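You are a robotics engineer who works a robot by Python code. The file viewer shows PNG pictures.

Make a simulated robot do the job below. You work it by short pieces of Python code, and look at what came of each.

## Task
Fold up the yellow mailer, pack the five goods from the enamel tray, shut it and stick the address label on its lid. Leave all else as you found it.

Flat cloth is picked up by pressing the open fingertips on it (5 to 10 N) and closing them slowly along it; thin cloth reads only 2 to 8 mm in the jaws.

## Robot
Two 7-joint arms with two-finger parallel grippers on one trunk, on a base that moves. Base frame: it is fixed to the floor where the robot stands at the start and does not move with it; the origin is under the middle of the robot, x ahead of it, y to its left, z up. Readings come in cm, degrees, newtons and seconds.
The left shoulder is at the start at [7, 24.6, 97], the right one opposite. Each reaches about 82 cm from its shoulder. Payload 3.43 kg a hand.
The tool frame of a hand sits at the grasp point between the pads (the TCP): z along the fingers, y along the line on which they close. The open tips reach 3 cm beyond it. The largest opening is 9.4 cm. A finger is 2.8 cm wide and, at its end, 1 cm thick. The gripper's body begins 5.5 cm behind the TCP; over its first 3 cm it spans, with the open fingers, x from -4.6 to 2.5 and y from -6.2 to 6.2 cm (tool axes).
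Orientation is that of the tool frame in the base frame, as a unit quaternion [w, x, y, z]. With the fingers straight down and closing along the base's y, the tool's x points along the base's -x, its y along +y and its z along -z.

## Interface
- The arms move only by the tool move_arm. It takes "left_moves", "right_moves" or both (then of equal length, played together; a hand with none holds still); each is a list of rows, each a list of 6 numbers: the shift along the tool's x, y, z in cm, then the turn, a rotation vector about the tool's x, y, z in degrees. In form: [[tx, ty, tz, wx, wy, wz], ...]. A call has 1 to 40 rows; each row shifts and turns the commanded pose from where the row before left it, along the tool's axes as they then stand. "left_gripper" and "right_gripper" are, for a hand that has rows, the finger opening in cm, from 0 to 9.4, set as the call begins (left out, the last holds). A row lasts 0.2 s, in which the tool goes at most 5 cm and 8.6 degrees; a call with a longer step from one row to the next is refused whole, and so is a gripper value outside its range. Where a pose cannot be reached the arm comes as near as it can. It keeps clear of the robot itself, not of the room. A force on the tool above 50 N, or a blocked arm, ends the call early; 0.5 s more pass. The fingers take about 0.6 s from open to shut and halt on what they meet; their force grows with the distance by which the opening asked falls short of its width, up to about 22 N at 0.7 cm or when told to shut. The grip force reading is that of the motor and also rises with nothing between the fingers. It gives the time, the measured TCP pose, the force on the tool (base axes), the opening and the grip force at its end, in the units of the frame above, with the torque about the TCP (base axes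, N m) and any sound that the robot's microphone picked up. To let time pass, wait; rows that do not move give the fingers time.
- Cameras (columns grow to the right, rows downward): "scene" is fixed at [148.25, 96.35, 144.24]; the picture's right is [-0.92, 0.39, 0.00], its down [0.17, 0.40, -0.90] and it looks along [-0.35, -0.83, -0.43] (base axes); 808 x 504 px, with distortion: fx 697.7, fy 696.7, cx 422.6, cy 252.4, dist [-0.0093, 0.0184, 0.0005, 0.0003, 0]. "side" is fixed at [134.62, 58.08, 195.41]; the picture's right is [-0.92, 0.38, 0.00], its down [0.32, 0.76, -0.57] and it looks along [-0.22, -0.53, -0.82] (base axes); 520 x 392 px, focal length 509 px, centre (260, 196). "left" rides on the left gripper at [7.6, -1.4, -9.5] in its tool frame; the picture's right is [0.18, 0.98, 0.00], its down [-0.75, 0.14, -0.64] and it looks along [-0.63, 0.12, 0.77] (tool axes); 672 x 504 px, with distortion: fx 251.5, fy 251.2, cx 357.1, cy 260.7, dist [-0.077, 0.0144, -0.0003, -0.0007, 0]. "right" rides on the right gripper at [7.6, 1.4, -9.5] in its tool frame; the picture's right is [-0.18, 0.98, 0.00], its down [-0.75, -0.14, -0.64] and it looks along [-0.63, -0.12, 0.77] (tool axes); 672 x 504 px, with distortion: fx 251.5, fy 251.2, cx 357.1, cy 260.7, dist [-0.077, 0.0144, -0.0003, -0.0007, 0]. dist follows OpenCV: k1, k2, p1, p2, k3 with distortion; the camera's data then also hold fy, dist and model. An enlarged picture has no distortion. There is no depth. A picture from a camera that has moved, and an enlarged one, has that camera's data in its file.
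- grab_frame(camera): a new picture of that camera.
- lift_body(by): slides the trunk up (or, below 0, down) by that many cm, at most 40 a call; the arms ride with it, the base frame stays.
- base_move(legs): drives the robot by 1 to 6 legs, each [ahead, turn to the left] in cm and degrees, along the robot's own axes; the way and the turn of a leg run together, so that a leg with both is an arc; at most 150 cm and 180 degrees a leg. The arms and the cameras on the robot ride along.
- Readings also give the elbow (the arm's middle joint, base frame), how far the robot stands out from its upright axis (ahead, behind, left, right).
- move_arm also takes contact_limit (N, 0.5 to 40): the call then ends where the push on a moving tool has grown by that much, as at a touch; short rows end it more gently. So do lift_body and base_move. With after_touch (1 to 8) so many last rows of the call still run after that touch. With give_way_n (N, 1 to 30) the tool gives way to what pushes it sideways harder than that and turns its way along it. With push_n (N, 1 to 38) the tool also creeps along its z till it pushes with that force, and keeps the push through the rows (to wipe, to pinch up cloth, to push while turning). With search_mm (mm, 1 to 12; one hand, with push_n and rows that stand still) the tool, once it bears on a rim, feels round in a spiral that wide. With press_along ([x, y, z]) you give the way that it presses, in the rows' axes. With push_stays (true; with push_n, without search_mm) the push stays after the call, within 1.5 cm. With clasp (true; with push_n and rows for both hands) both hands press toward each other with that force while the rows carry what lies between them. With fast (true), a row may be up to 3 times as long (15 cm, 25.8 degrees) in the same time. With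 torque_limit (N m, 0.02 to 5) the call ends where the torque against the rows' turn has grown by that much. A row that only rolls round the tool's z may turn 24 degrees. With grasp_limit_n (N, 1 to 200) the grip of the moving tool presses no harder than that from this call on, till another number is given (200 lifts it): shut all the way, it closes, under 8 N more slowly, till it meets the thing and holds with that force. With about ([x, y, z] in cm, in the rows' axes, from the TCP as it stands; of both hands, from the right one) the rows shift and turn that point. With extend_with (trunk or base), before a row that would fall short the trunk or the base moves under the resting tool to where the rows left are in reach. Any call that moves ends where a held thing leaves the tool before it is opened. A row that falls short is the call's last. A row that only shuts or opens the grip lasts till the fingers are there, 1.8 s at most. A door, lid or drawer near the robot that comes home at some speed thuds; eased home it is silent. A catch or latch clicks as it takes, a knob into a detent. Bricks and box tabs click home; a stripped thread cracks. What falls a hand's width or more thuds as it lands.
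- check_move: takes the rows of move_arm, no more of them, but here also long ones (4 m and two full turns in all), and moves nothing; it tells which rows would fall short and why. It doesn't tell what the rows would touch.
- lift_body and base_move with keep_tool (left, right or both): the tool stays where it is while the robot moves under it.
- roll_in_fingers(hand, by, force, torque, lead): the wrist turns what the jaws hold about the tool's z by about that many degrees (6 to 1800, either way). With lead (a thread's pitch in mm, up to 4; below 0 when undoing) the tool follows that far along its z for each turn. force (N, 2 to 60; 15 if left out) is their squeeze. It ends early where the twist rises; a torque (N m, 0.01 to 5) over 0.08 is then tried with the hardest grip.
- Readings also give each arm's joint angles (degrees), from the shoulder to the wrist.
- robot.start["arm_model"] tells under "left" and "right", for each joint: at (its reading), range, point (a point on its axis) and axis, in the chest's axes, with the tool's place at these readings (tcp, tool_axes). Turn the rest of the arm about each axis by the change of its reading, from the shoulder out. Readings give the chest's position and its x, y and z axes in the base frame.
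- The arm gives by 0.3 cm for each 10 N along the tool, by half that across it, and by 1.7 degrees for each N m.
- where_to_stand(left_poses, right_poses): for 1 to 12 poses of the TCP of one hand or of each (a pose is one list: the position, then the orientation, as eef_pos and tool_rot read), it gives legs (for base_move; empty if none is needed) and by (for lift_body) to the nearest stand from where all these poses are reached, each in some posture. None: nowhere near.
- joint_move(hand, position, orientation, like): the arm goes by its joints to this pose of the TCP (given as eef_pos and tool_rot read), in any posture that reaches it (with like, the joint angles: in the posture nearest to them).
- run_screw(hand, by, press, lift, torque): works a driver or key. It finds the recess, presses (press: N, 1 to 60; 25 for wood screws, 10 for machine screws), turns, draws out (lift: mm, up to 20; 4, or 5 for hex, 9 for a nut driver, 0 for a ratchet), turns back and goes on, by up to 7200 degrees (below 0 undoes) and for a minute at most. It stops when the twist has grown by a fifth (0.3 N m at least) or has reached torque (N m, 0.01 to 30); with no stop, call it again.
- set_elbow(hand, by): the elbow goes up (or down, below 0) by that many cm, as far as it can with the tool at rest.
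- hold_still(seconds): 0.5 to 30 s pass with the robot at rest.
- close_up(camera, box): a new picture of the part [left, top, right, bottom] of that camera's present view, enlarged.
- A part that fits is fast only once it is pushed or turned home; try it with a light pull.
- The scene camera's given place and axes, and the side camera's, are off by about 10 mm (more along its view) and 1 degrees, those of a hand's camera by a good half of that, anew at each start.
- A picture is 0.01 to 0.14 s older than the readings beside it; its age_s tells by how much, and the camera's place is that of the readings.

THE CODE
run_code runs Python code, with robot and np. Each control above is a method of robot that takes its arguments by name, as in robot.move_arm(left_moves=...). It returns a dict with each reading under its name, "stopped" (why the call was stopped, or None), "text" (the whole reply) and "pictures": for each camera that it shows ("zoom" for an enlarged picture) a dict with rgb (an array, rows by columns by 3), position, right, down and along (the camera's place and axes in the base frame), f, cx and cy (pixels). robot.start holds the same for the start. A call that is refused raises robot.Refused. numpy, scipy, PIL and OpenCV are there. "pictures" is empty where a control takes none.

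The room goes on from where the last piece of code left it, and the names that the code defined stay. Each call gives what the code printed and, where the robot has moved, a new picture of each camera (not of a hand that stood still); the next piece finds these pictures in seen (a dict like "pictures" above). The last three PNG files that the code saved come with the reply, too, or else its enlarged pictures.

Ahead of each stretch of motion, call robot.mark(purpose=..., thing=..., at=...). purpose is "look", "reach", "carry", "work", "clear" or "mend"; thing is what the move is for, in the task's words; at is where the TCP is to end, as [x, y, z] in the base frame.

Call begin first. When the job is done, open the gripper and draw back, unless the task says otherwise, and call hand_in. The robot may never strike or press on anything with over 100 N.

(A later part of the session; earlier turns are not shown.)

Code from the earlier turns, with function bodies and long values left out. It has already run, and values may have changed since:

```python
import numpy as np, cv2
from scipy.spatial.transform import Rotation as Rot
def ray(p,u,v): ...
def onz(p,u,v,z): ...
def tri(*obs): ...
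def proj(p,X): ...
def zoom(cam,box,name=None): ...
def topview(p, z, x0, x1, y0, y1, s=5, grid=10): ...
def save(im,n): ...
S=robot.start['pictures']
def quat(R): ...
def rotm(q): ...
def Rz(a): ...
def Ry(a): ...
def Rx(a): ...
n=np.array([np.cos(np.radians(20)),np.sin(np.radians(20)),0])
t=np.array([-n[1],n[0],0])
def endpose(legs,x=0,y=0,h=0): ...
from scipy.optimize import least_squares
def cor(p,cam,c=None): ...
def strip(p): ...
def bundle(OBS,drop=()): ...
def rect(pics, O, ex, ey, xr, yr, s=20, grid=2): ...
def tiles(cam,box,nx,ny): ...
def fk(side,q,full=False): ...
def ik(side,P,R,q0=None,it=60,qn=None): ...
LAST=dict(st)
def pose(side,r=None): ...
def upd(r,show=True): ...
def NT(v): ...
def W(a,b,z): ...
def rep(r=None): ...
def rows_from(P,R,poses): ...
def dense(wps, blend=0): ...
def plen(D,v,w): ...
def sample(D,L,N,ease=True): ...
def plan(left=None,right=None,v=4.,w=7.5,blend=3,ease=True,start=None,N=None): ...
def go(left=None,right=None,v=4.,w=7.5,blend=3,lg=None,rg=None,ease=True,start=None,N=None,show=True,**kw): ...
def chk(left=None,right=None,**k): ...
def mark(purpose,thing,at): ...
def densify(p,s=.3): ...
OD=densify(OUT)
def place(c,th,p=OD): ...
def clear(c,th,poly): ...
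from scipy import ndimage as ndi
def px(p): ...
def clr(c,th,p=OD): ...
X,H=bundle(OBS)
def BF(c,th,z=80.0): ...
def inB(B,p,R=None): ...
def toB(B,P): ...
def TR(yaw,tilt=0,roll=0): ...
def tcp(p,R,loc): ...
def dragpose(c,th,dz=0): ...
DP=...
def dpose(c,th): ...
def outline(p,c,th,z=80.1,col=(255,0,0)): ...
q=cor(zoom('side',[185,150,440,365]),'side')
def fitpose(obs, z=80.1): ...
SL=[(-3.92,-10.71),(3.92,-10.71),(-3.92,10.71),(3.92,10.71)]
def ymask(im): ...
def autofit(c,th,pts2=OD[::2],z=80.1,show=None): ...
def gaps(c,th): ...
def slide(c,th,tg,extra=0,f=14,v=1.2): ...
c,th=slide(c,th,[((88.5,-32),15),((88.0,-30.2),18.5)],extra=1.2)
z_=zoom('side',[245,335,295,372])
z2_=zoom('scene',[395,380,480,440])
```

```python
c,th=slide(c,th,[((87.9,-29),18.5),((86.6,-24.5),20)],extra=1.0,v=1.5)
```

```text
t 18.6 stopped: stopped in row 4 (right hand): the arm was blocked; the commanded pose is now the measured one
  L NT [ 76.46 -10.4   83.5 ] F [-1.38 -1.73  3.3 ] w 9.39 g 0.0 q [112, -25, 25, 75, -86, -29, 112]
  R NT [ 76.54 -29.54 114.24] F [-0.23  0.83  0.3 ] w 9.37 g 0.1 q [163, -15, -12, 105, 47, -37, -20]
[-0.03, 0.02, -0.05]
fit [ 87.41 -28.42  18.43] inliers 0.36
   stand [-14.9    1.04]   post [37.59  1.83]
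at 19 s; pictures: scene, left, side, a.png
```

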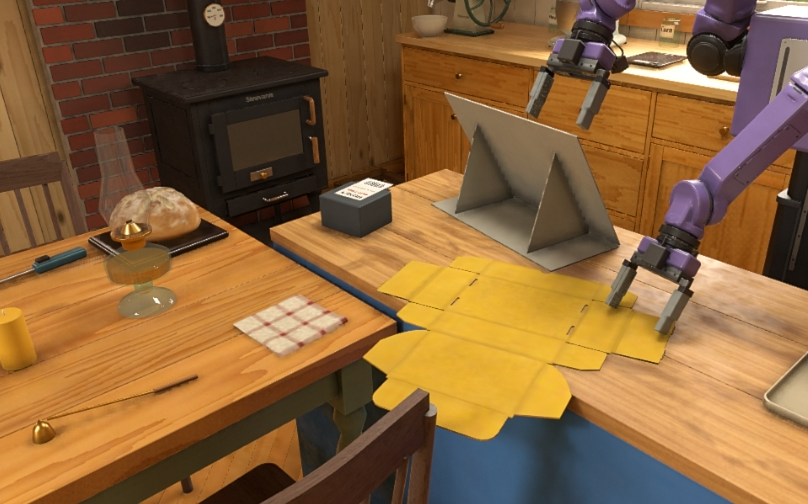

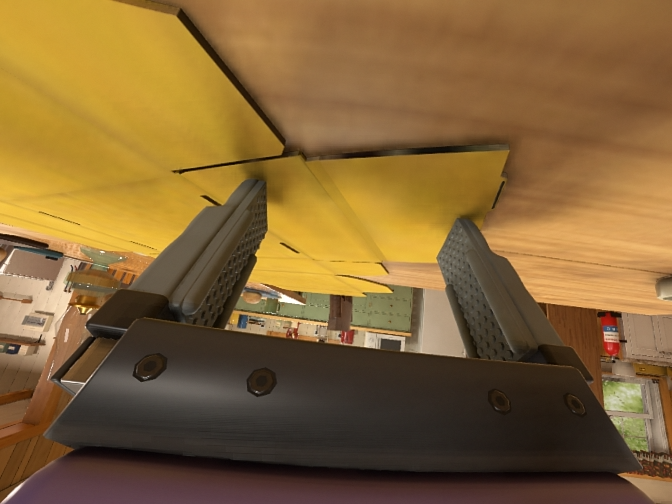

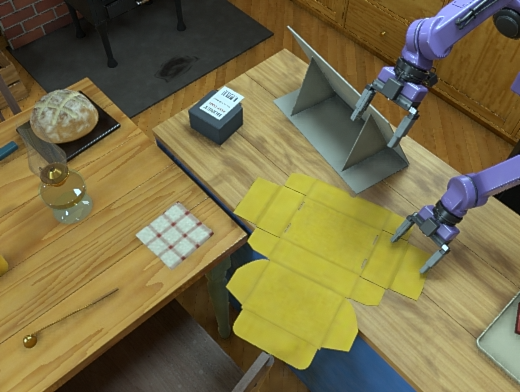

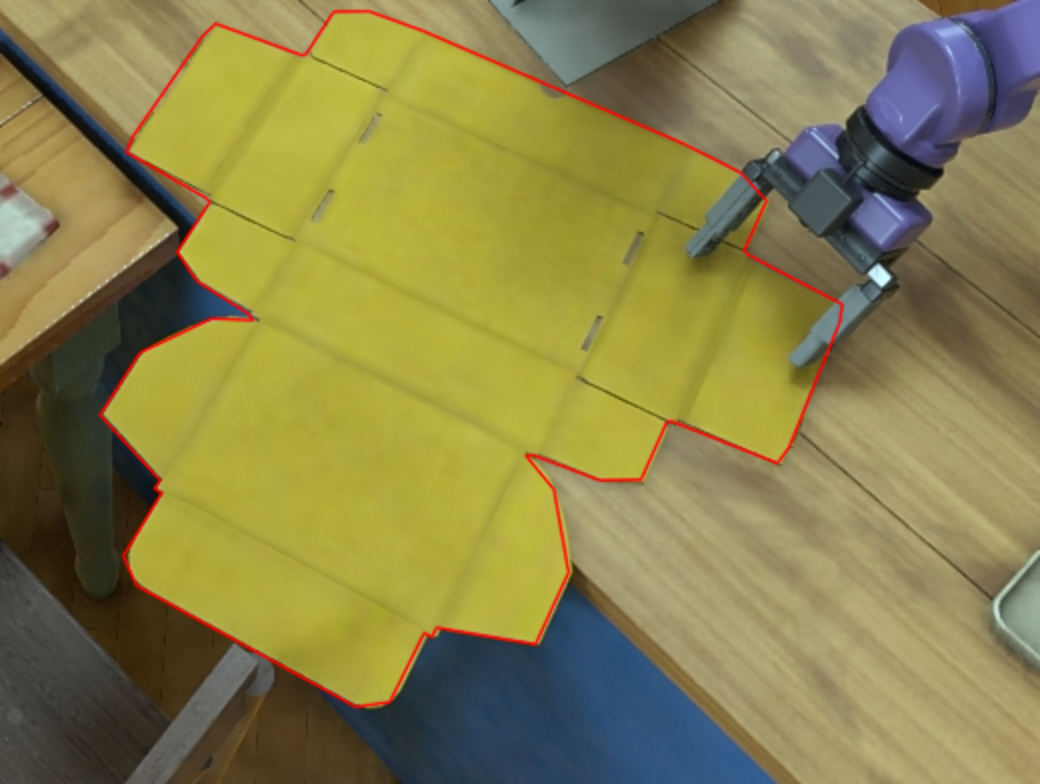

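```python
print(LAST['text'])
def joints(side,r=None):
    r=LAST if r is None else r
    P,R,ps,ax=fk(side,r[side+'_joint angles'],True);C=np.array(r['chest axes']).T;return np.array([NT(np.array(r['chest position'])+C@p) for p in list(ps)+[P]])
print(joints('left'));print(joints('right'))
z_=zoom('side',[330,0,520,280],'a.png');z2_=zoom('scene',[560,0,808,260],'b.png')
```

```text
time: 18.6
left_eef_pos: [75.4, 16.38, 83.5]
left_tool_rot: [0.305, -0.099, 0.947, 0.032]
left_ft_force: [-0.7, -2.1, 3.3]
left_wrist_torque: [-0.03, 0.02, -0.05]
left_gripper_width: 9.39
left_grasp_force: 0.0
left_joint angles: [111.5, -24.7, 24.7, 75.3, -85.7, -29.3, 111.5]
left_elbow: [44.76, 24.84, 123.88]
right_eef_pos: [82.03, -1.58, 114.24]
right_tool_rot: [0.28, -0.163, 0.945, 0.05]
right_ft_force: [-0.5, 0.7, 0.3]
right_wrist_torque: [0.01, 0.04, 0.02]
right_gripper_width: 9.37
right_grasp_force: 0.1
right_joint angles: [163.3, -14.8, -12.0, 105.2, 47.1, -36.8, -20.2]
right_elbow: [41.5, -7.37, 142.98]
left joints allow a turn about the tool's z of: [280.0, -60.0]
the left upper arm leant on something, up to 25 N
trunk travel left (down, up): [-75.0, 9.0]
robot x, y, heading: [19.01, 3.12, 19.7]
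stands out: [61.5, 27.2, 31.8, 32.2]
chest position: [18.6, 3.17, 116.89]
chest axes: [[0.9402, 0.3405, 0.0002], [-0.3405, 0.9402, 0.0002], [-0.0001, -0.0002, 1.0]]
stops so far: 1
stopped in row 4 (right hand): the arm was blocked; the commanded pose is now the measured one
[[ 25.58  14.32 116.9 ]
 [ 25.59  21.24 116.91]
 [ 32.92  17.6  119.8 ]
 [ 50.54   7.97 123.85]
 [ 56.89   1.99 116.98]
 [ 65.5   -8.79  98.9 ]
 [ 68.68  -9.25  94.43]
 [ 76.47 -10.37  83.47]]
[[ 25.52 -21.09 116.9 ]
 [ 25.51 -28.01 116.9 ]
 [ 27.92 -25.8  124.94]
 [ 36.38 -21.23 143.03]
 [ 46.96 -23.47 140.53]
 [ 66.2  -29.43 129.96]
 [ 69.2  -29.43 125.36]
 [ 76.56 -29.42 114.04]]
at 19 s; pictures: a.png, b.png
```

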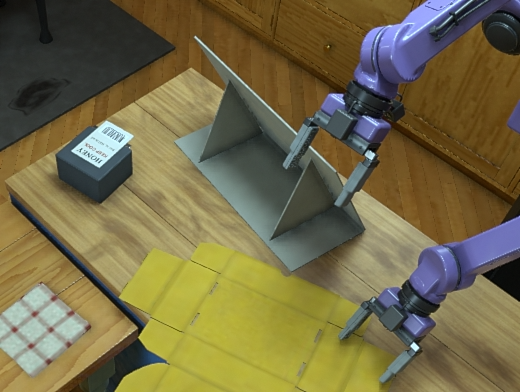

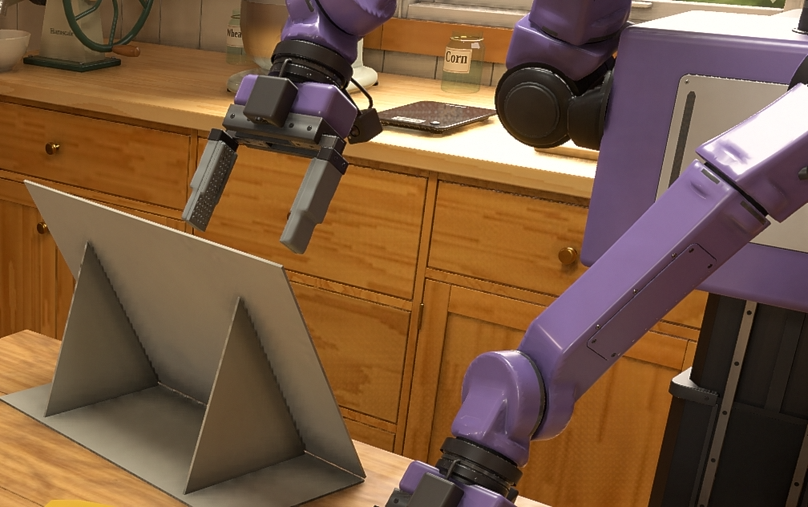

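```python
STD=('time','left_','right_','trunk travel','robot x','stands out','chest ','stops so far','stopped in','left joints allow','right joints allow')
def rep(r=None):
    r=LAST if r is None else r
    print('t',r.get('time'),'stopped:',r.get('stopped'))
    for s in('left','right'):
        if s+'_eef_pos' in r: print(' ',s[0].upper(),'NT',NT(r[s+'_eef_pos']),'F',NT(r[s+'_ft_force']),'w',r[s+'_gripper_width'],'g',r[s+'_grasp_force'],'q',np.round(r[s+'_joint angles']).astype(int).tolist())
    for l in r.get('text','').split('\n'):
        if l.strip() and (not l.startswith(STD) or 'mean' in l or 'pressing' in l):print('  !',l)
mark('mend','yellow mailer',pose('left')[0])
upd(robot.set_elbow(hand='left',by=-9));print(joints('left')[3])
```

```text
t 20.1 stopped: None
  L NT [ 76.47 -10.38  83.51] F [-0.8   1.89  2.5 ] w 9.4 g 0.0 q [90, -1, 58, 75, -107, -60, 107]
  R NT [ 76.5  -29.56 114.27] F [ 0.12 -0.26  0.4 ] w 9.37 g 0.1 q [163, -15, -12, 105, 47, -37, -20]
[ 54.31  18.28 115.47]
at 20 s; pictures: scene, side
```

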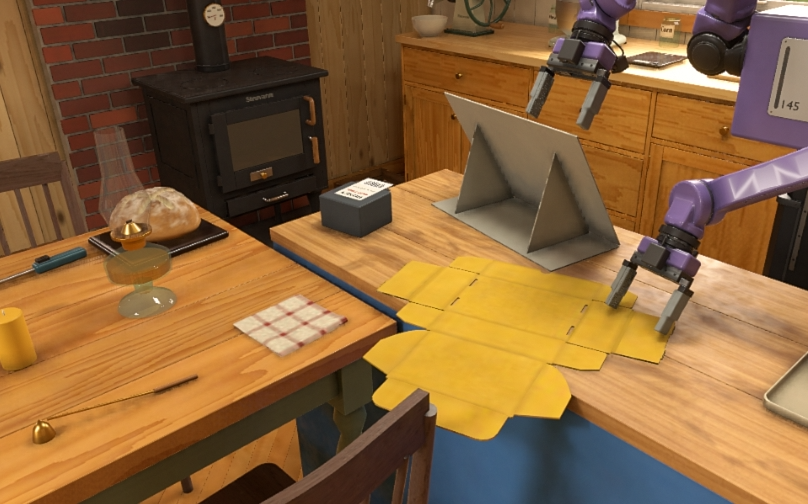

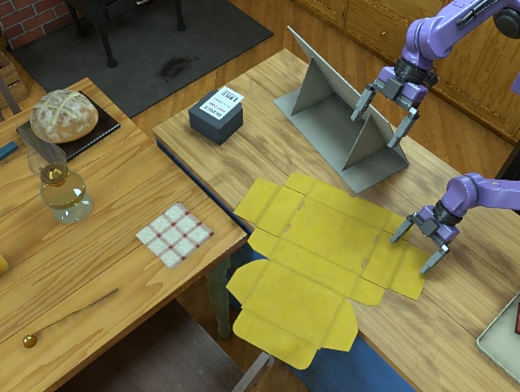

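```python
def sim(side,wps,q=None,verbose=True):
    # follow the way with a plain least-norm IK to foresee the joints
    C=np.array(LAST['chest axes']).T;cp=np.array(LAST['chest position']);q=np.array(LAST[side+'_joint angles'] if q is None else q,float)
    P,R=fk(side,q);prev=(cp+C@P,C@R);out=[]
    for P2,R2 in wps:
        D=dense([prev,(np.array(P2,float),R2)]);L=plen(D,2,4);worst=0;j2=999
        for p,r_ in sample(D,L,max(1,int(np.ceil(L[-1]))),False):
            q,ep,er=ik(side,C.T@(p-cp),C.T@r_,q,it=25);worst=max(worst,ep+er*.3);j2=min(j2,q[1])
        prev=(np.array(P2,float),R2);ps=fk(side,q,True)[2];out.append(q.copy())
        if verbose:print('  sim',side[0],np.round(q).astype(int).tolist(),'err %.1f'%worst,'elbow',NT(cp+C@ps[3]).round(0),'wrist',NT(cp+C@ps[5]).round(0))
    return out
Rd=TR(-43,28)
def dragpose(c,th,dz=0):
    p,R=inB(BF(c,th,80.08),[-2,14.5,dz],Rd);return tcp(p,R,[1.4,0,3]),R
P,R=pose('left')
wp=[(P+[0,0,1.2],R),dragpose(c,th,1.4),dragpose(c,th,.6)]
sim('left',wp+[dragpose(*d_) for d_ in DP[5:]])
mark('mend','yellow mailer',wp[-1][0])
go(left=wp,v=2.5,blend=1)
r=go(left=[dragpose(c,th,-0.6)],v=.3,ease=False,contact_limit=4);P,R=pose('left');print('tip z',(P+R@[1.4,0,3])[2])
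c,th=autofit(c,th)
c,th=slide(c,th,[((86.9,-25.6),19.5),((85.8,-22.8),22)],extra=1.0,v=1.8,f=12)
```

```text
sim l [91, 0, 59, 76, -106, -61, 106] err 0.0 elbow [ 54.  18. 116.] wrist [ 65.  -9. 100.]
  sim l [83, -10, 68, 47, -86, -56, 58] err 0.0 elbow [ 53.  13. 112.] wrist [ 73. -12. 102.]
  sim l [82, -11, 68, 46, -86, -55, 57] err 0.0 elbow [ 53.  13. 112.] wrist [ 73. -12. 101.]
  sim l [87, 1, 63, 67, -93, -54, 72] err 0.0 elbow [ 54.  19. 114.] wrist [ 70.  -7. 100.]
  sim l [90, 4, 61, 75, -97, -56, 84] err 0.0 elbow [ 54.  21. 115.] wrist [ 68.  -6. 100.]
  sim l [93, 6, 59, 84, -100, -60, 100] err 0.0 elbow [ 55.  22. 117.] wrist [ 65.  -5. 100.]
  sim l [95, 8, 57, 93, -102, -65, 113] err 0.0 elbow [ 54.  23. 118.] wrist [ 61.  -5. 100.]
  sim l [96, 9, 56, 97, -102, -68, 120] err 0.0 elbow [ 54.  23. 118.] wrist [ 59.  -5. 100.]
t 21.9 stopped: None
  L NT [ 80.85 -15.1   83.81] F [0.29 0.21 0.1 ] w 9.4 g 0.2 q [82, -10, 67, 46, -86, -54, 57]
  R NT [ 76.57 -29.54 114.24] F [0.07 0.19 0.1 ] w 9.37 g 0.0 q [163, -15, -12, 105, 47, -36, -21]
t 23.3 stopped: stopped in row 4 (left hand): the force on the tool changed by as much as was asked; the commanded pose now lies on the row's line, as far along as the tool got
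  L NT [ 80.76 -15.1   83.59] F [-0.09  0.35  0.3 ] w 9.39 g 0.1 q [82, -11, 66, 46, -87, -54, 58]
  R NT [ 76.56 -29.56 114.22] F [-0.24 -0.66  0.2 ] w 9.37 g 0.1 q [163, -15, -12, 105, 47, -36, -21]
tip z 80.28402465557653
fit [ 87.44 -28.46  18.48] inliers 0.41
t 24.9 stopped: None
  L NT [ 78.36 -10.2   83.55] F [ 2.26 -4.02 11.1 ] w 9.39 g 0.2 q [89, 0, 60, 67, -93, -52, 75]
  R NT [ 76.45 -29.52 114.04] F [-0.76 -0.04 -0.5 ] w 9.37 g 0.1 q [163, -15, -12, 105, 47, -36, -21]
  ! left_still pressing with: 12
[0.16, -0.15, -0.06]
fit [ 85.11 -23.65  18.73] inliers 0.31
   stand [-14.25  -4.15]   post [38.25 -3.63]
at 25 s; pictures: scene, left, side, a.png
```

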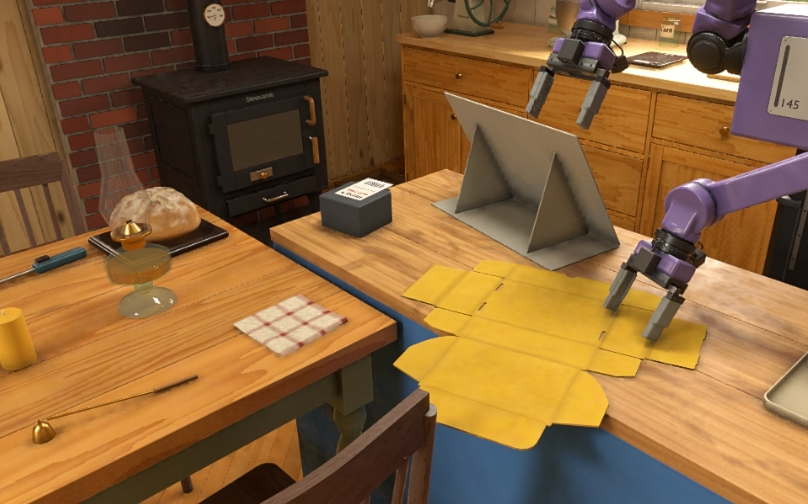

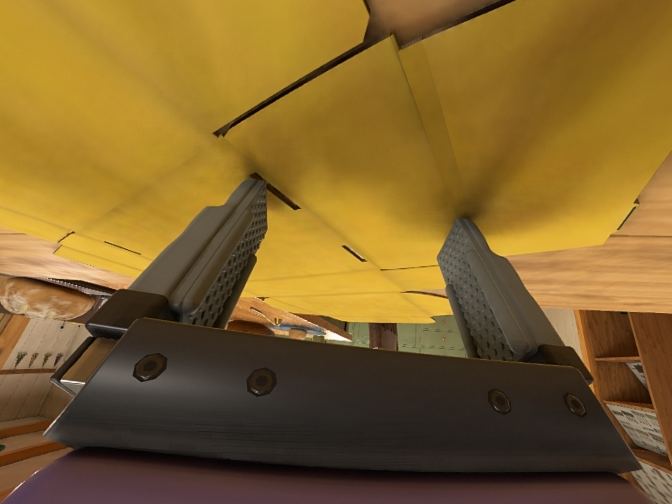

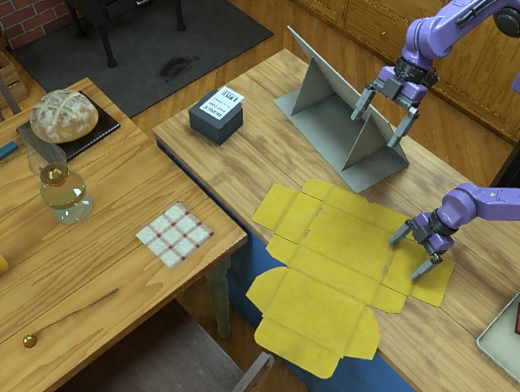

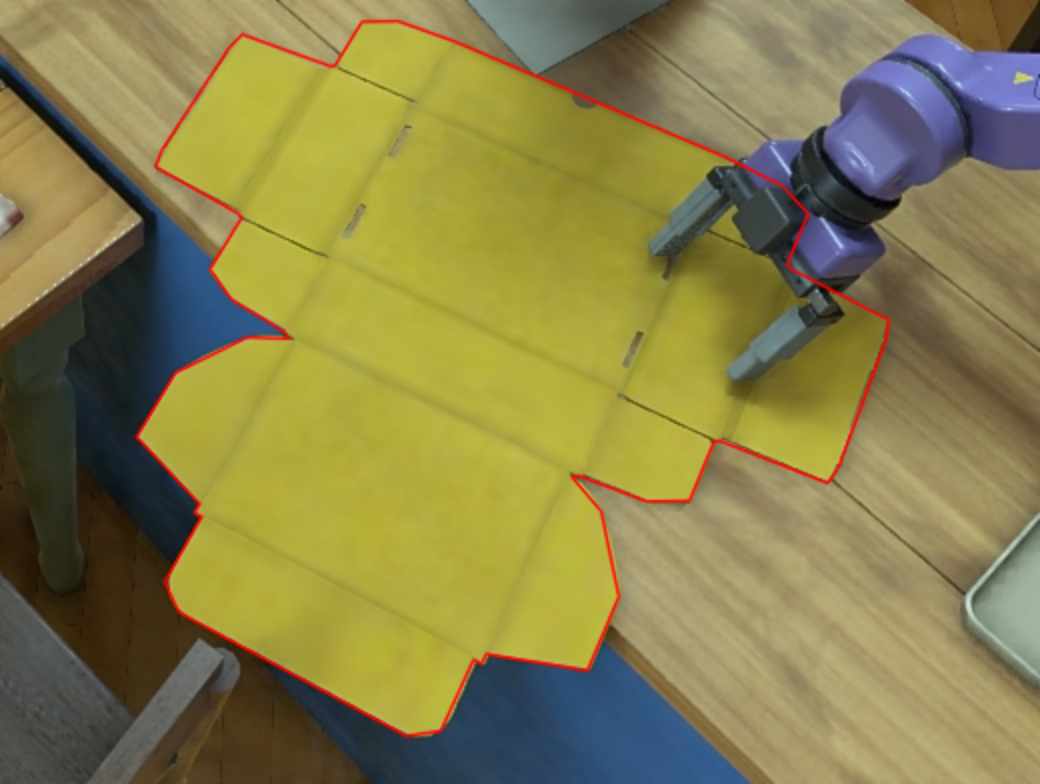

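```python
print(NT(onz(cor(zoom('side',[335,170,390,212]),'side'),206,224,80.1)),NT(onz(cor(z_,'side'),292,271,80.1)))
mark('carry','yellow mailer',dragpose(*DP[-1])[0])
c,th=slide(c,th,[((85.1,-22),23),((84.7,-19),29)],extra=5,v=1.8,f=14)
```

```text
[ 72.92 -32.09  80.1 ] [ 72.73 -32.11  80.1 ]
t 27.2 stopped: None
  L NT [75.67 -6.95 83.48] F [ 2.87 -3.81 12.4 ] w 9.37 g 0.1 q [94, 2, 55, 78, -96, -59, 102]
  R NT [ 76.46 -29.51 114.04] F [-0.67 -0.08 -0.8 ] w 9.37 g 0.0 q [163, -15, -12, 105, 47, -36, -21]
  ! left_still pressing with: 14
[0.16, -0.13, -0.26]
fit [ 84.66 -19.27  28.71] inliers 0.28
   stand [-16.45  -5.68]   post [ 35.34 -14.26]
at 27 s; pictures: scene, left, side, a.png
```

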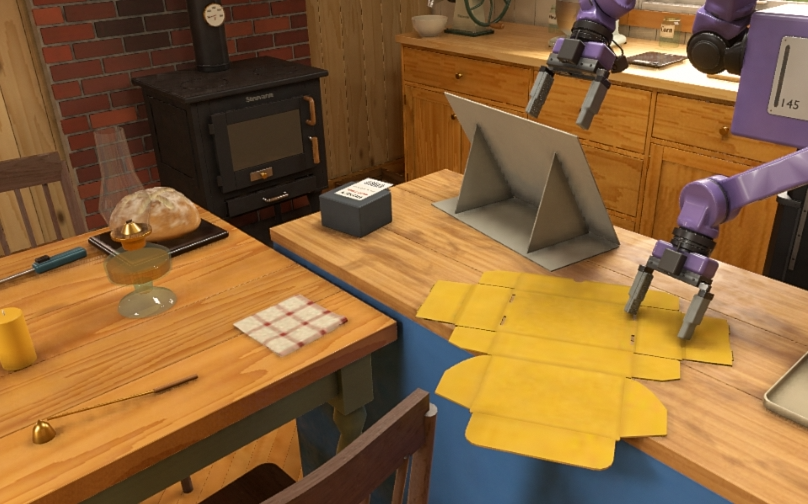

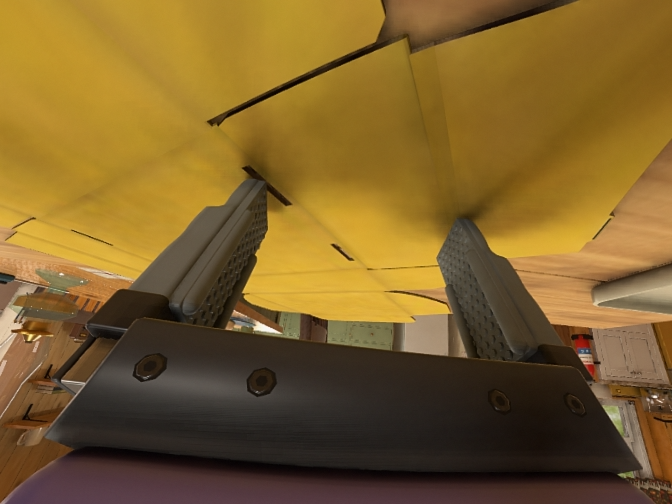

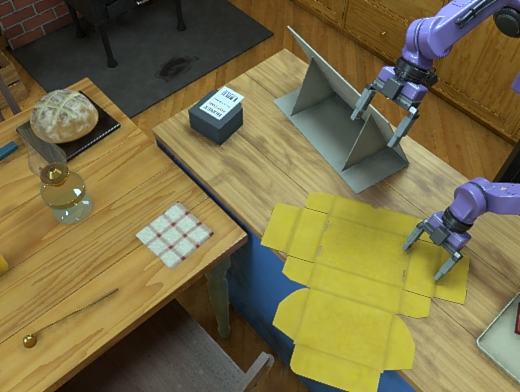

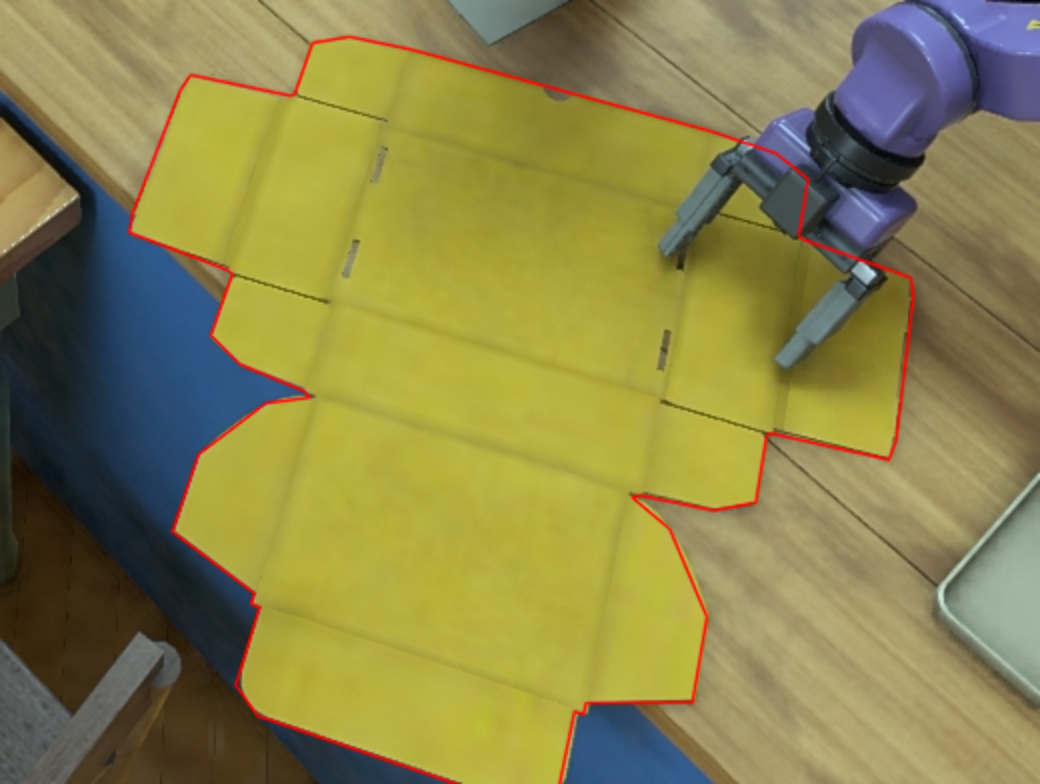

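```python
c,th=slide(c,th,[((82,-17),35),((79.3,-15.4),40)],extra=4,v=2,f=14)
print(clr(c,th))
```

```text
t 29.4 stopped: None
  L NT [68.19 -5.11 83.42] F [ 5.88 -0.22 12.6 ] w 9.41 g 0.0 q [101, 0, 51, 94, -94, -70, 135]
  R NT [ 76.5  -29.46 114.15] F [ 0.01  0.32 -0.8 ] w 9.37 g 0.1 q [163, -15, -12, 105, 47, -36, -21]
  ! left_still pressing with: 14
[0.19, -0.15, -0.11]
fit [ 79.7  -15.59  39.14] inliers 0.33
   stand [-15.69  -8.59]   post [ 33.69 -26.41]
1.5
at 29 s; pictures: scene, left, side, a.png
```

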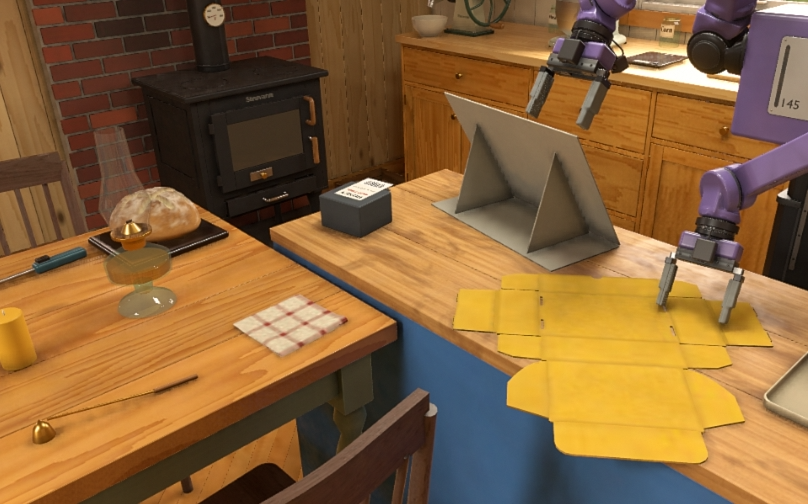

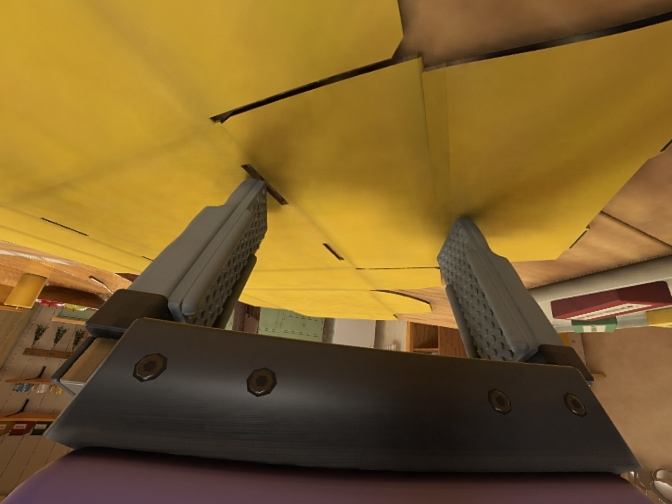

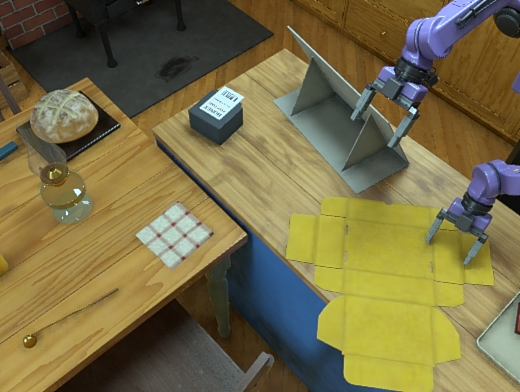

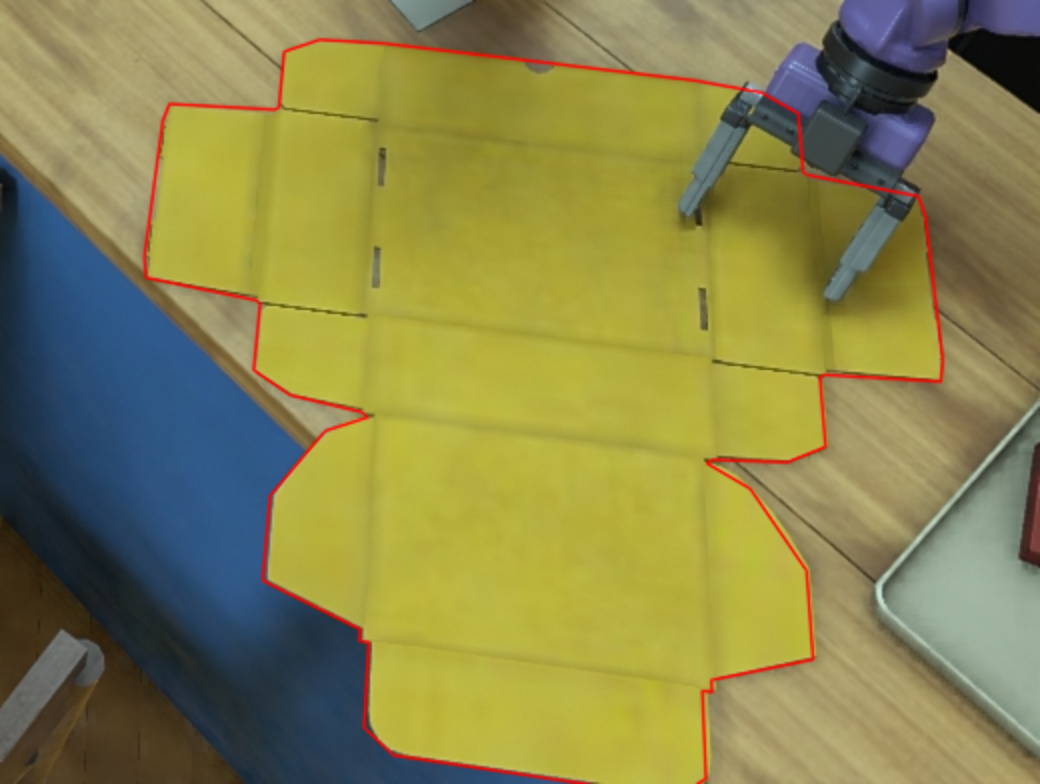

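```python
from scipy.spatial import cKDTree
def boxpts(x,y,z,s=.5):
    g=[np.linspace(a_,b_,max(2,int(np.ceil(abs(b_-a_)/s))+1)) for a_,b_ in(x,y,z)];P=np.stack(np.meshgrid(*g,indexing='ij'),-1)
    m=np.ones(P.shape[:3],bool);m[1:-1,1:-1,1:-1]=False;return P[m]
def cylpts(r_,z0,z1):
    a_=np.linspace(0,2*np.pi,30,endpoint=False);return np.array([[r_*np.cos(u),r_*np.sin(u),z] for u in a_ for z in np.arange(z0,z1+.01,.8)])
_sp=np.random.RandomState(0).randn(500,3);_sp/=np.linalg.norm(_sp,axis=1)[:,None]
def handpts(side,w,fingers=True,body=True):
    L=[];cy=-1.4 if side=='left' else 1.4
    for s in(-1,1):
        if fingers:L+=[boxpts((-1.4,1.4),(s*w/2,s*(w/2+1)),(0.3,3),.3),boxpts((-1.5,1.5),(s*w/2,s*(w/2+1.6)),(-5.5,.3),.4)]
    if body:L+=[boxpts((-2.2,2.2),(-max(4.7,w/2+1.3),max(4.7,w/2+1.3)),(-7.5,-5.5)),boxpts((-4.6,-2),(-1.8,1.8),(-9.5,-5.6)),boxpts((-2.5,2.5),(-4.5,4.5),(-10.2,-7.5)),cylpts(3.6,-15,-10.2),_sp*4.9+[0,0,-19],
        _sp[:200]*2.1+[8.4,cy*1.1,-10.4],boxpts((3,8),(cy-.7,cy+.7),(-13.2,-11.5))]
    return np.vstack(L)
def hw(side,P,R,w,**k): return handpts(side,w,**k)@R.T+P
def quad(a_,b_,c_,s=.5):
    u=np.linspace(0,1,int(np.linalg.norm(b_-a_)/s)+2);v=np.linspace(0,1,int(np.linalg.norm(c_-a_)/s)+2);return (a_+u[:,None,None]*(b_-a_)+v[None,:,None]*(c_-a_)).reshape(-1,3)
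STP=cKDTree(np.vstack([quad(X['baseL'],X['topL'],X['baseL']+X['topR']-X['topL']),quad(X['baseL'],X['backL'],X['baseL']+X['backR']-X['backL'])]))
def dist(A,B): return float((B if isinstance(B,cKDTree) else cKDTree(B)).query(A)[0].min())
def along(side,wps,step=2,blend=3):
    D=dense([pose(side)]+[(np.array(p,float),r_) for p,r_ in wps],blend);L=plen(D,step,step*3);return sample(D,L,max(2,int(L[-1])+1),False)
q=cor(zoom('side',[325,205,445,295],'a.png'),'side')
B=BF(c,th,80.1)
print([proj(q,inB(B,[*s,0]))[0].round(0) for s in SL])
def holdpose(B,xy,yaw,tilt,dz=0):
    p,R=inB(B,[xy[0],xy[1],dz],TR(yaw,tilt));return tcp(p,R,[1.4*np.sign(tilt),0,3]),R
def edgepose(B,p,yaw,w,s,phi=3):
    # pad tip edge of finger s (+1/-1 along tool y) at p; the other finger raised by phi
    R0=TR(yaw);R=R0@Rx(s*phi);p,R=inB(B,p,R);return tcp(p,R,[0,s*w/2,3]),R
HL=holdpose(B,(4.5,7.5),-75,35)
E0=edgepose(B,(-15,3.5,0),90,7,1);print('tips',[toB(B,E0[0]+E0[1]@[0,s*3.5,3]) for s in(1,-1)])
E1=edgepose(B,(-4.6,3.5,5.3),90,7,1)
for E in(E0,E1):print('hand-hand',dist(hw('left',*HL,7),hw('right',*E,7)),'stand',dist(hw('right',*E,7),STP))
wr=[(W(70,-19,104),Rz(20)@TR(55,15)),(E0[0]+[0,0,9],E0[1]),(E0[0]+[0,0,1],E0[1])]
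print('way stand',min(dist(hw('right',p,r_,9.4),STP) for p,r_ in along('right',wr)))
sim('right',wr+[E1]);P,R=pose('left');wl=[(P+[0,0,2],R),holdpose(B,(4.5,7.5),-75,35,2),holdpose(B,(4.5,7.5),-75,35,.6)];sim('left',wl)
```

```text
[array([ 93., 107.]), array([ 87., 222.]), array([453., 152.]), array([458., 270.])]
tips [array([-15. ,   3.5,   0. ]), array([-8.01,  3.5 ,  0.37])]
hand-hand 6.225064577677259 stand 5.198443330628653
hand-hand 2.0656763670017053 stand 13.46629919281457
way stand 0.12943492961379024
  sim r [155, -6, 4, 106, 35, -47, -53] err 0.0 elbow [ 40. -25. 142.] wrist [ 67. -23. 122.]
  sim r [138, -3, 10, 104, 4, -37, -106] err 0.0 elbow [ 47. -26. 137.] wrist [ 68. -21. 111.]
  sim r [126, -4, 8, 99, 1, -28, -109] err 0.0 elbow [ 51. -25. 132.] wrist [ 68. -21. 103.]
  sim r [120, -10, 11, 75, 8, -49, -99] err 0.0 elbow [ 51. -22. 129.] wrist [ 76. -14. 108.]
  sim l [103, 1, 52, 95, -92, -71, 134] err 0.0 elbow [ 54.  20. 122.] wrist [ 59.  -7. 102.]
  sim l [97, 10, 52, 81, -101, -33, 64] err 0.0 elbow [ 54.  24. 119.] wrist [ 69.  -0. 101.]
  sim l [95, 9, 52, 79, -103, -32, 65] err 0.0 elbow [ 54.  23. 118.] wrist [ 69.  -0. 100.]
at 29 s; pictures: a.png
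```

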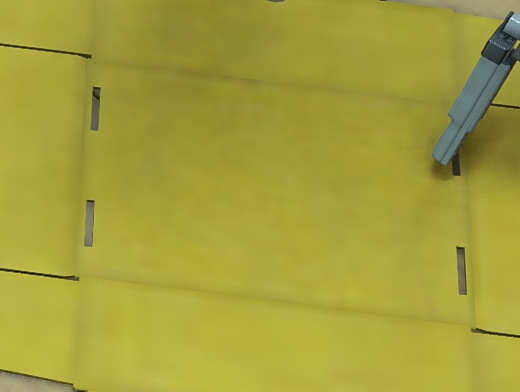

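```python
c,th=fitpose([(q,96,108,SL[0]),(q,89,223,SL[1]),(q,457,153,SL[2]),(q,461,270.5,SL[3])]);B=BF(c,th,80.1)
E0=edgepose(B,(-15,3.5,0),90,7,1)
wr=[(W(70,-15.5,110),Rz(20)@TR(50,15)),(W(67.5,-18,98),Rz(20)@TR(120,0)),(E0[0]+[0,0,6],E0[1]),(E0[0]+[0,0,1],E0[1])]
P,R=pose('left');wl=[(P+[0,0,2],R),holdpose(B,(4.5,7.5),-75,35,2),holdpose(B,(4.5,7.5),-75,35,.6)]
def both(wl,wr,lw,rw,**k):
    a_=plan(left=wl,right=wr,**k);ps={}
    for s in('left','right'):
        P,R=pose(s);ps[s]=[]
        for row in a_.get(s+'_moves',[[0]*6]*max(len(v) for v in a_.values())):
            P=P+R@row[:3];R=R@Rot.from_rotvec(np.radians(row[3:])).as_matrix();ps[s].append((P,R))
    hh=[dist(hw('left',*a1,lw),hw('right',*b1,rw)) for a1,b1 in zip(ps['left'],ps['right'])];ss=[dist(hw('right',*b1,rw),STP) for b1 in ps['right']]
    print('rows',len(hh),'hand-hand %.1f'%min(hh),'stand %.1f'%min(ss));return a_,ps
a_,ps=both(wl,wr,8,8)
r=robot.check_move(**a_);print(r['text'])
```

```text
pose [ 79.61 -15.44] 39.14 res 0.05
rows 21 hand-hand 4.5 stand 3.2
every row is in reach
at 29 s; pictures: scene, side
```

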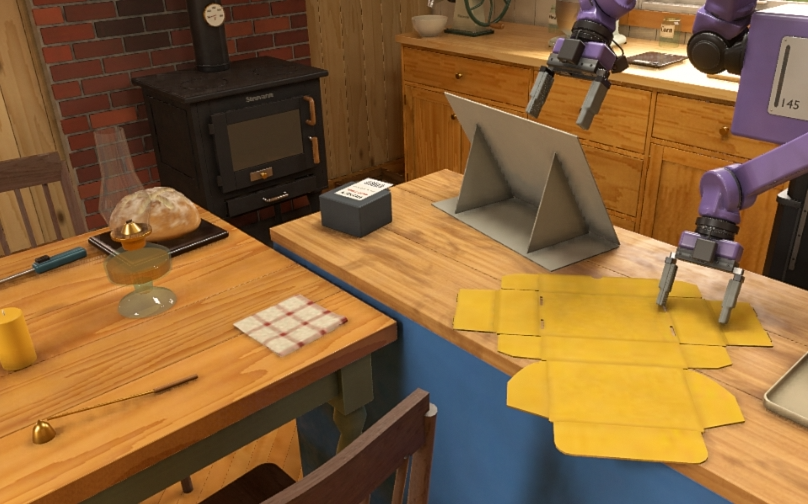

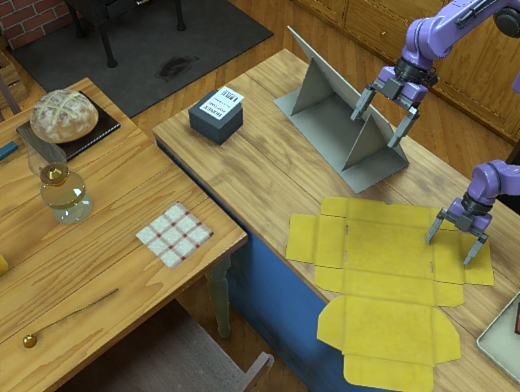

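```python
wl=[(P+[0,0,2.5],R),holdpose(B,(4.5,7.5),-75,35,2.5),holdpose(B,(4.5,7.5),-75,35,1.3)]
mark('reach','yellow mailer: front wall',E0[0])
go(left=wl,right=wr,rg=7,blend=2)
def press(side,ps,f=14,g=None):
    # settle on the pose's spot, then keep a push straight down
    P,R=pose(side);a_=plan(**{side:[ps]},N=3,ease=False);a_[side+'_moves']+=[[0]*6]*3
    if g is not None:a_[side+'_gripper']=g
    return upd(robot.move_arm(**a_,push_n=f,press_along=[float(x) for x in ps[1].T@[0,0,-1]],push_stays=True))
r=press('left',holdpose(B,(4.5,7.5),-75,35,.7),15,7)
r=go(right=[edgepose(B,(-15,3.5,-.7),90,7,1)],v=.3,ease=False,contact_limit=3)
P,R=pose('right');print('tips',[toB(B,P+R@[0,s*LAST['right_gripper_width']/2,3]) for s in(1,-1)])
```

```text
t 34.1 stopped: None
  L NT [77.64 -6.14 84.2 ] F [0.25 0.97 0.1 ] w 9.41 g 0.1 q [96, 10, 51, 81, -103, -32, 66]
  R NT [ 68.4  -20.08  84.34] F [-0.07 -0.19  0.6 ] w 7.01 g 0.1 q [126, -3, 10, 99, -6, -28, -102]
t 35.6 stopped: None
  L NT [77.9  -6.54 83.52] F [-1.28  0.57 17.  ] w 6.98 g 0.0 q [95, 9, 51, 79, -105, -31, 66]
  R NT [ 68.3  -19.85  84.42] F [-0.29 -0.21 -0.2 ] w 7.01 g 0.1 q [126, -3, 10, 99, -6, -28, -102]
  ! left_mean force: [-0.58, 1.29, 12.82]
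  ! left_still pressing with: 15
  ! right_mean force: [-0.15, -0.41, 0.11]
t 37.4 stopped: stopped in row 6 (right hand): the force on the tool changed by as much as was asked; the commanded pose now lies on the row's line, as far along as the tool got
  L NT [77.9  -6.54 83.53] F [ 0.47  1.   13.1 ] w 6.98 g 0.1 q [95, 9, 51, 79, -104, -31, 66]
  R NT [ 68.15 -20.13  83.34] F [-0.12 -0.91  0.5 ] w 7.01 g 0.1 q [124, -2, 10, 98, -6, -28, -103]
  ! left_still pressing with: 15
tips [array([-15.2 ,   3.59,   0.07]), array([-8.2 ,  3.6 ,  0.42])]
at 37 s; pictures: scene, right, left, side
```

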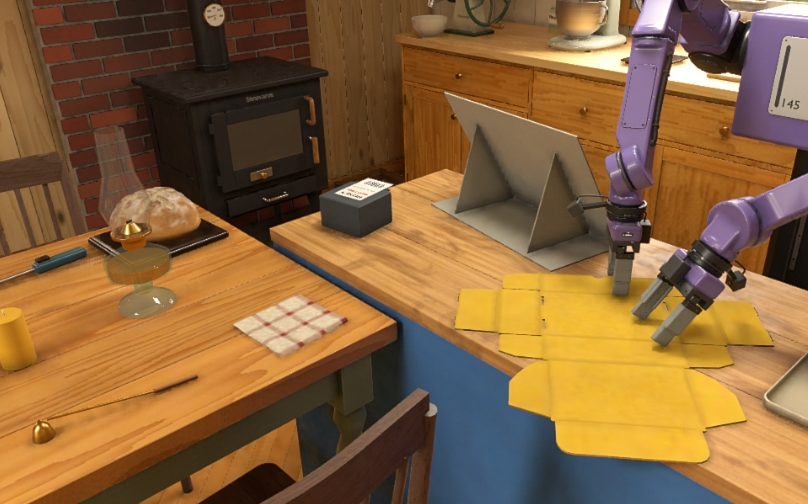

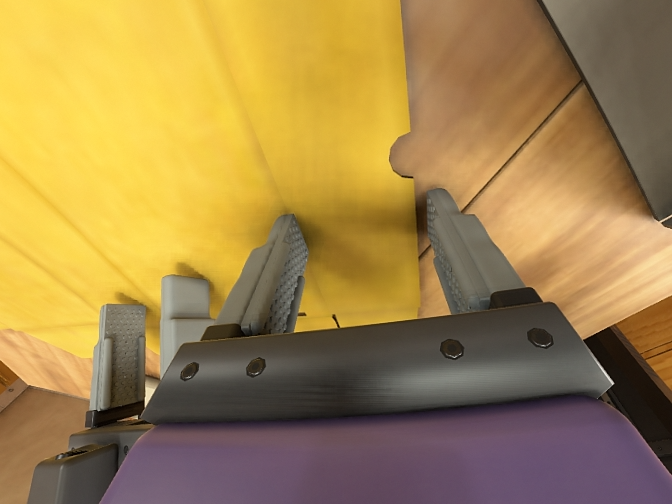

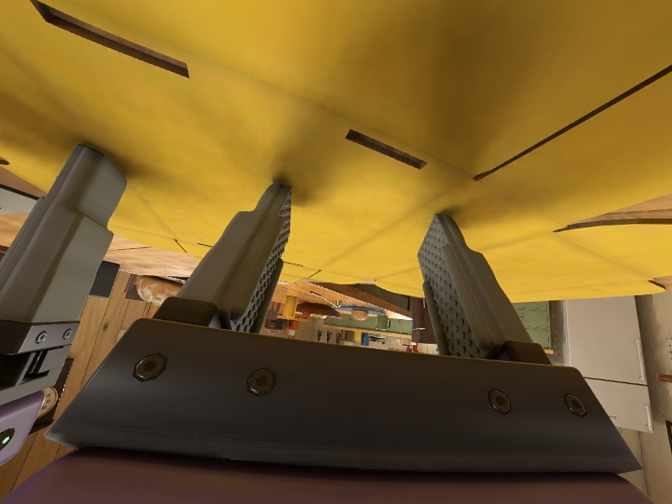

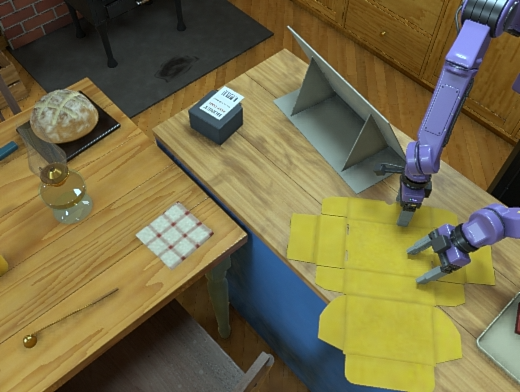

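```python
mark('work','yellow mailer: front wall',edgepose(B,(-11,3.5,6),90,7,1)[0])
P,R=pose('right');bx=B[1][:,0];by=B[1][:,1];up=np.array([0,0,1.])
r=go(right=[(P+.3*bx-.13*up,R),(P+1.5*bx-.13*up,R)],v=.2,ease=False,blend=0,contact_limit=5)
def tipB(side,s,B_=None):
    P,R=pose(side);return toB(B if B_ is None else B_,P+R@[0,s*LAST[side+'_gripper_width']/2,3])
def FB(side): return B[1].T@np.array(LAST[side+'_ft_force'])
print(tipB('right',1),FB('right'),FB('left'))
z_=zoom('right',[370,150,490,250],'a.png')
```

```text
t 38.7 stopped: stopped in row 4 (right hand): the force on the tool changed by as much as was asked; the commanded pose now lies on the row's line, as far along as the tool got
  L NT [77.9  -6.54 83.52] F [-0.79  1.35 15.5 ] w 6.98 g 0.1 q [95, 9, 51, 79, -105, -31, 66]
  R NT [ 68.46 -19.88  83.24] F [0.76 1.21 3.8 ] w 6.97 g 0.1 q [123, -2, 10, 98, -6, -28, -103]
  ! left_still pressing with: 15
[-14.77   3.6   -0.04] [1.36 0.46 3.8 ] [ 0.24  1.54 15.5 ]
at 39 s; pictures: scene, right, side, a.png
```

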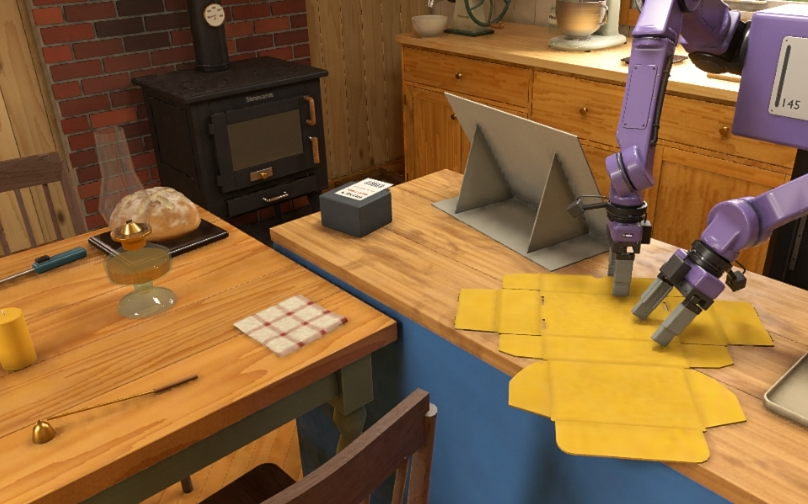

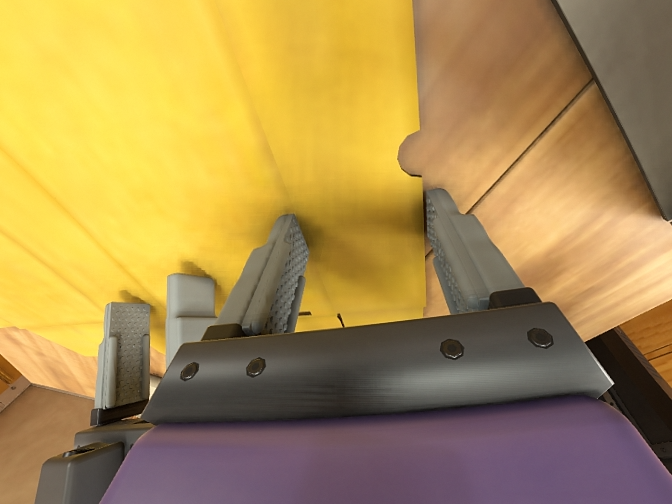

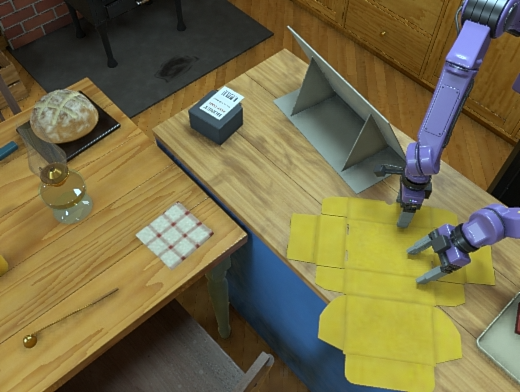

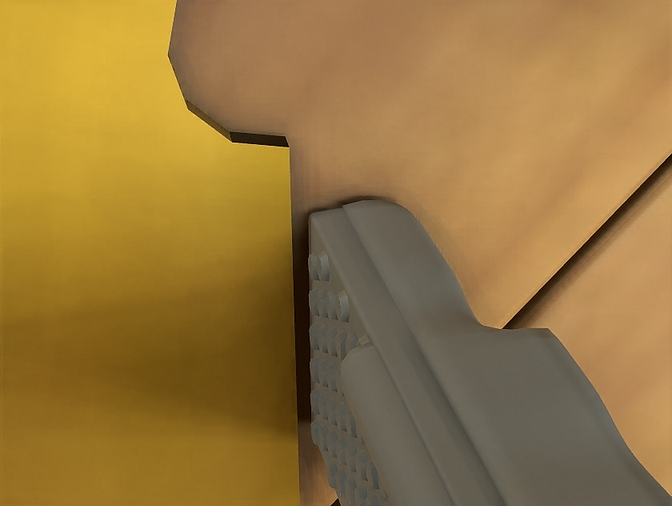

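```python
P,R=pose('right')
r=go(right=[(P+.5*bx+.03*up,R)],N=2,ease=False,blend=0)
print(tipB('right',1),FB('right'),FB('left'))
z_=zoom('right',[370,150,490,250],'a.png')
```

```text
t 39.4 stopped: None
  L NT [77.9  -6.54 83.52] F [ 0.73  1.12 15.1 ] w 6.98 g 0.0 q [95, 9, 51, 79, -105, -31, 66]
  R NT [ 68.73 -19.77  83.29] F [-1.89 -1.97  3.  ] w 7.08 g 2.1 q [123, -3, 10, 97, -6, -29, -102]
  ! left_still pressing with: 15
[-14.56   3.52   0.03] [-2.71 -0.34  3.  ] [ 1.27  0.41 15.1 ]
at 39 s; pictures: scene, side, a.png
```

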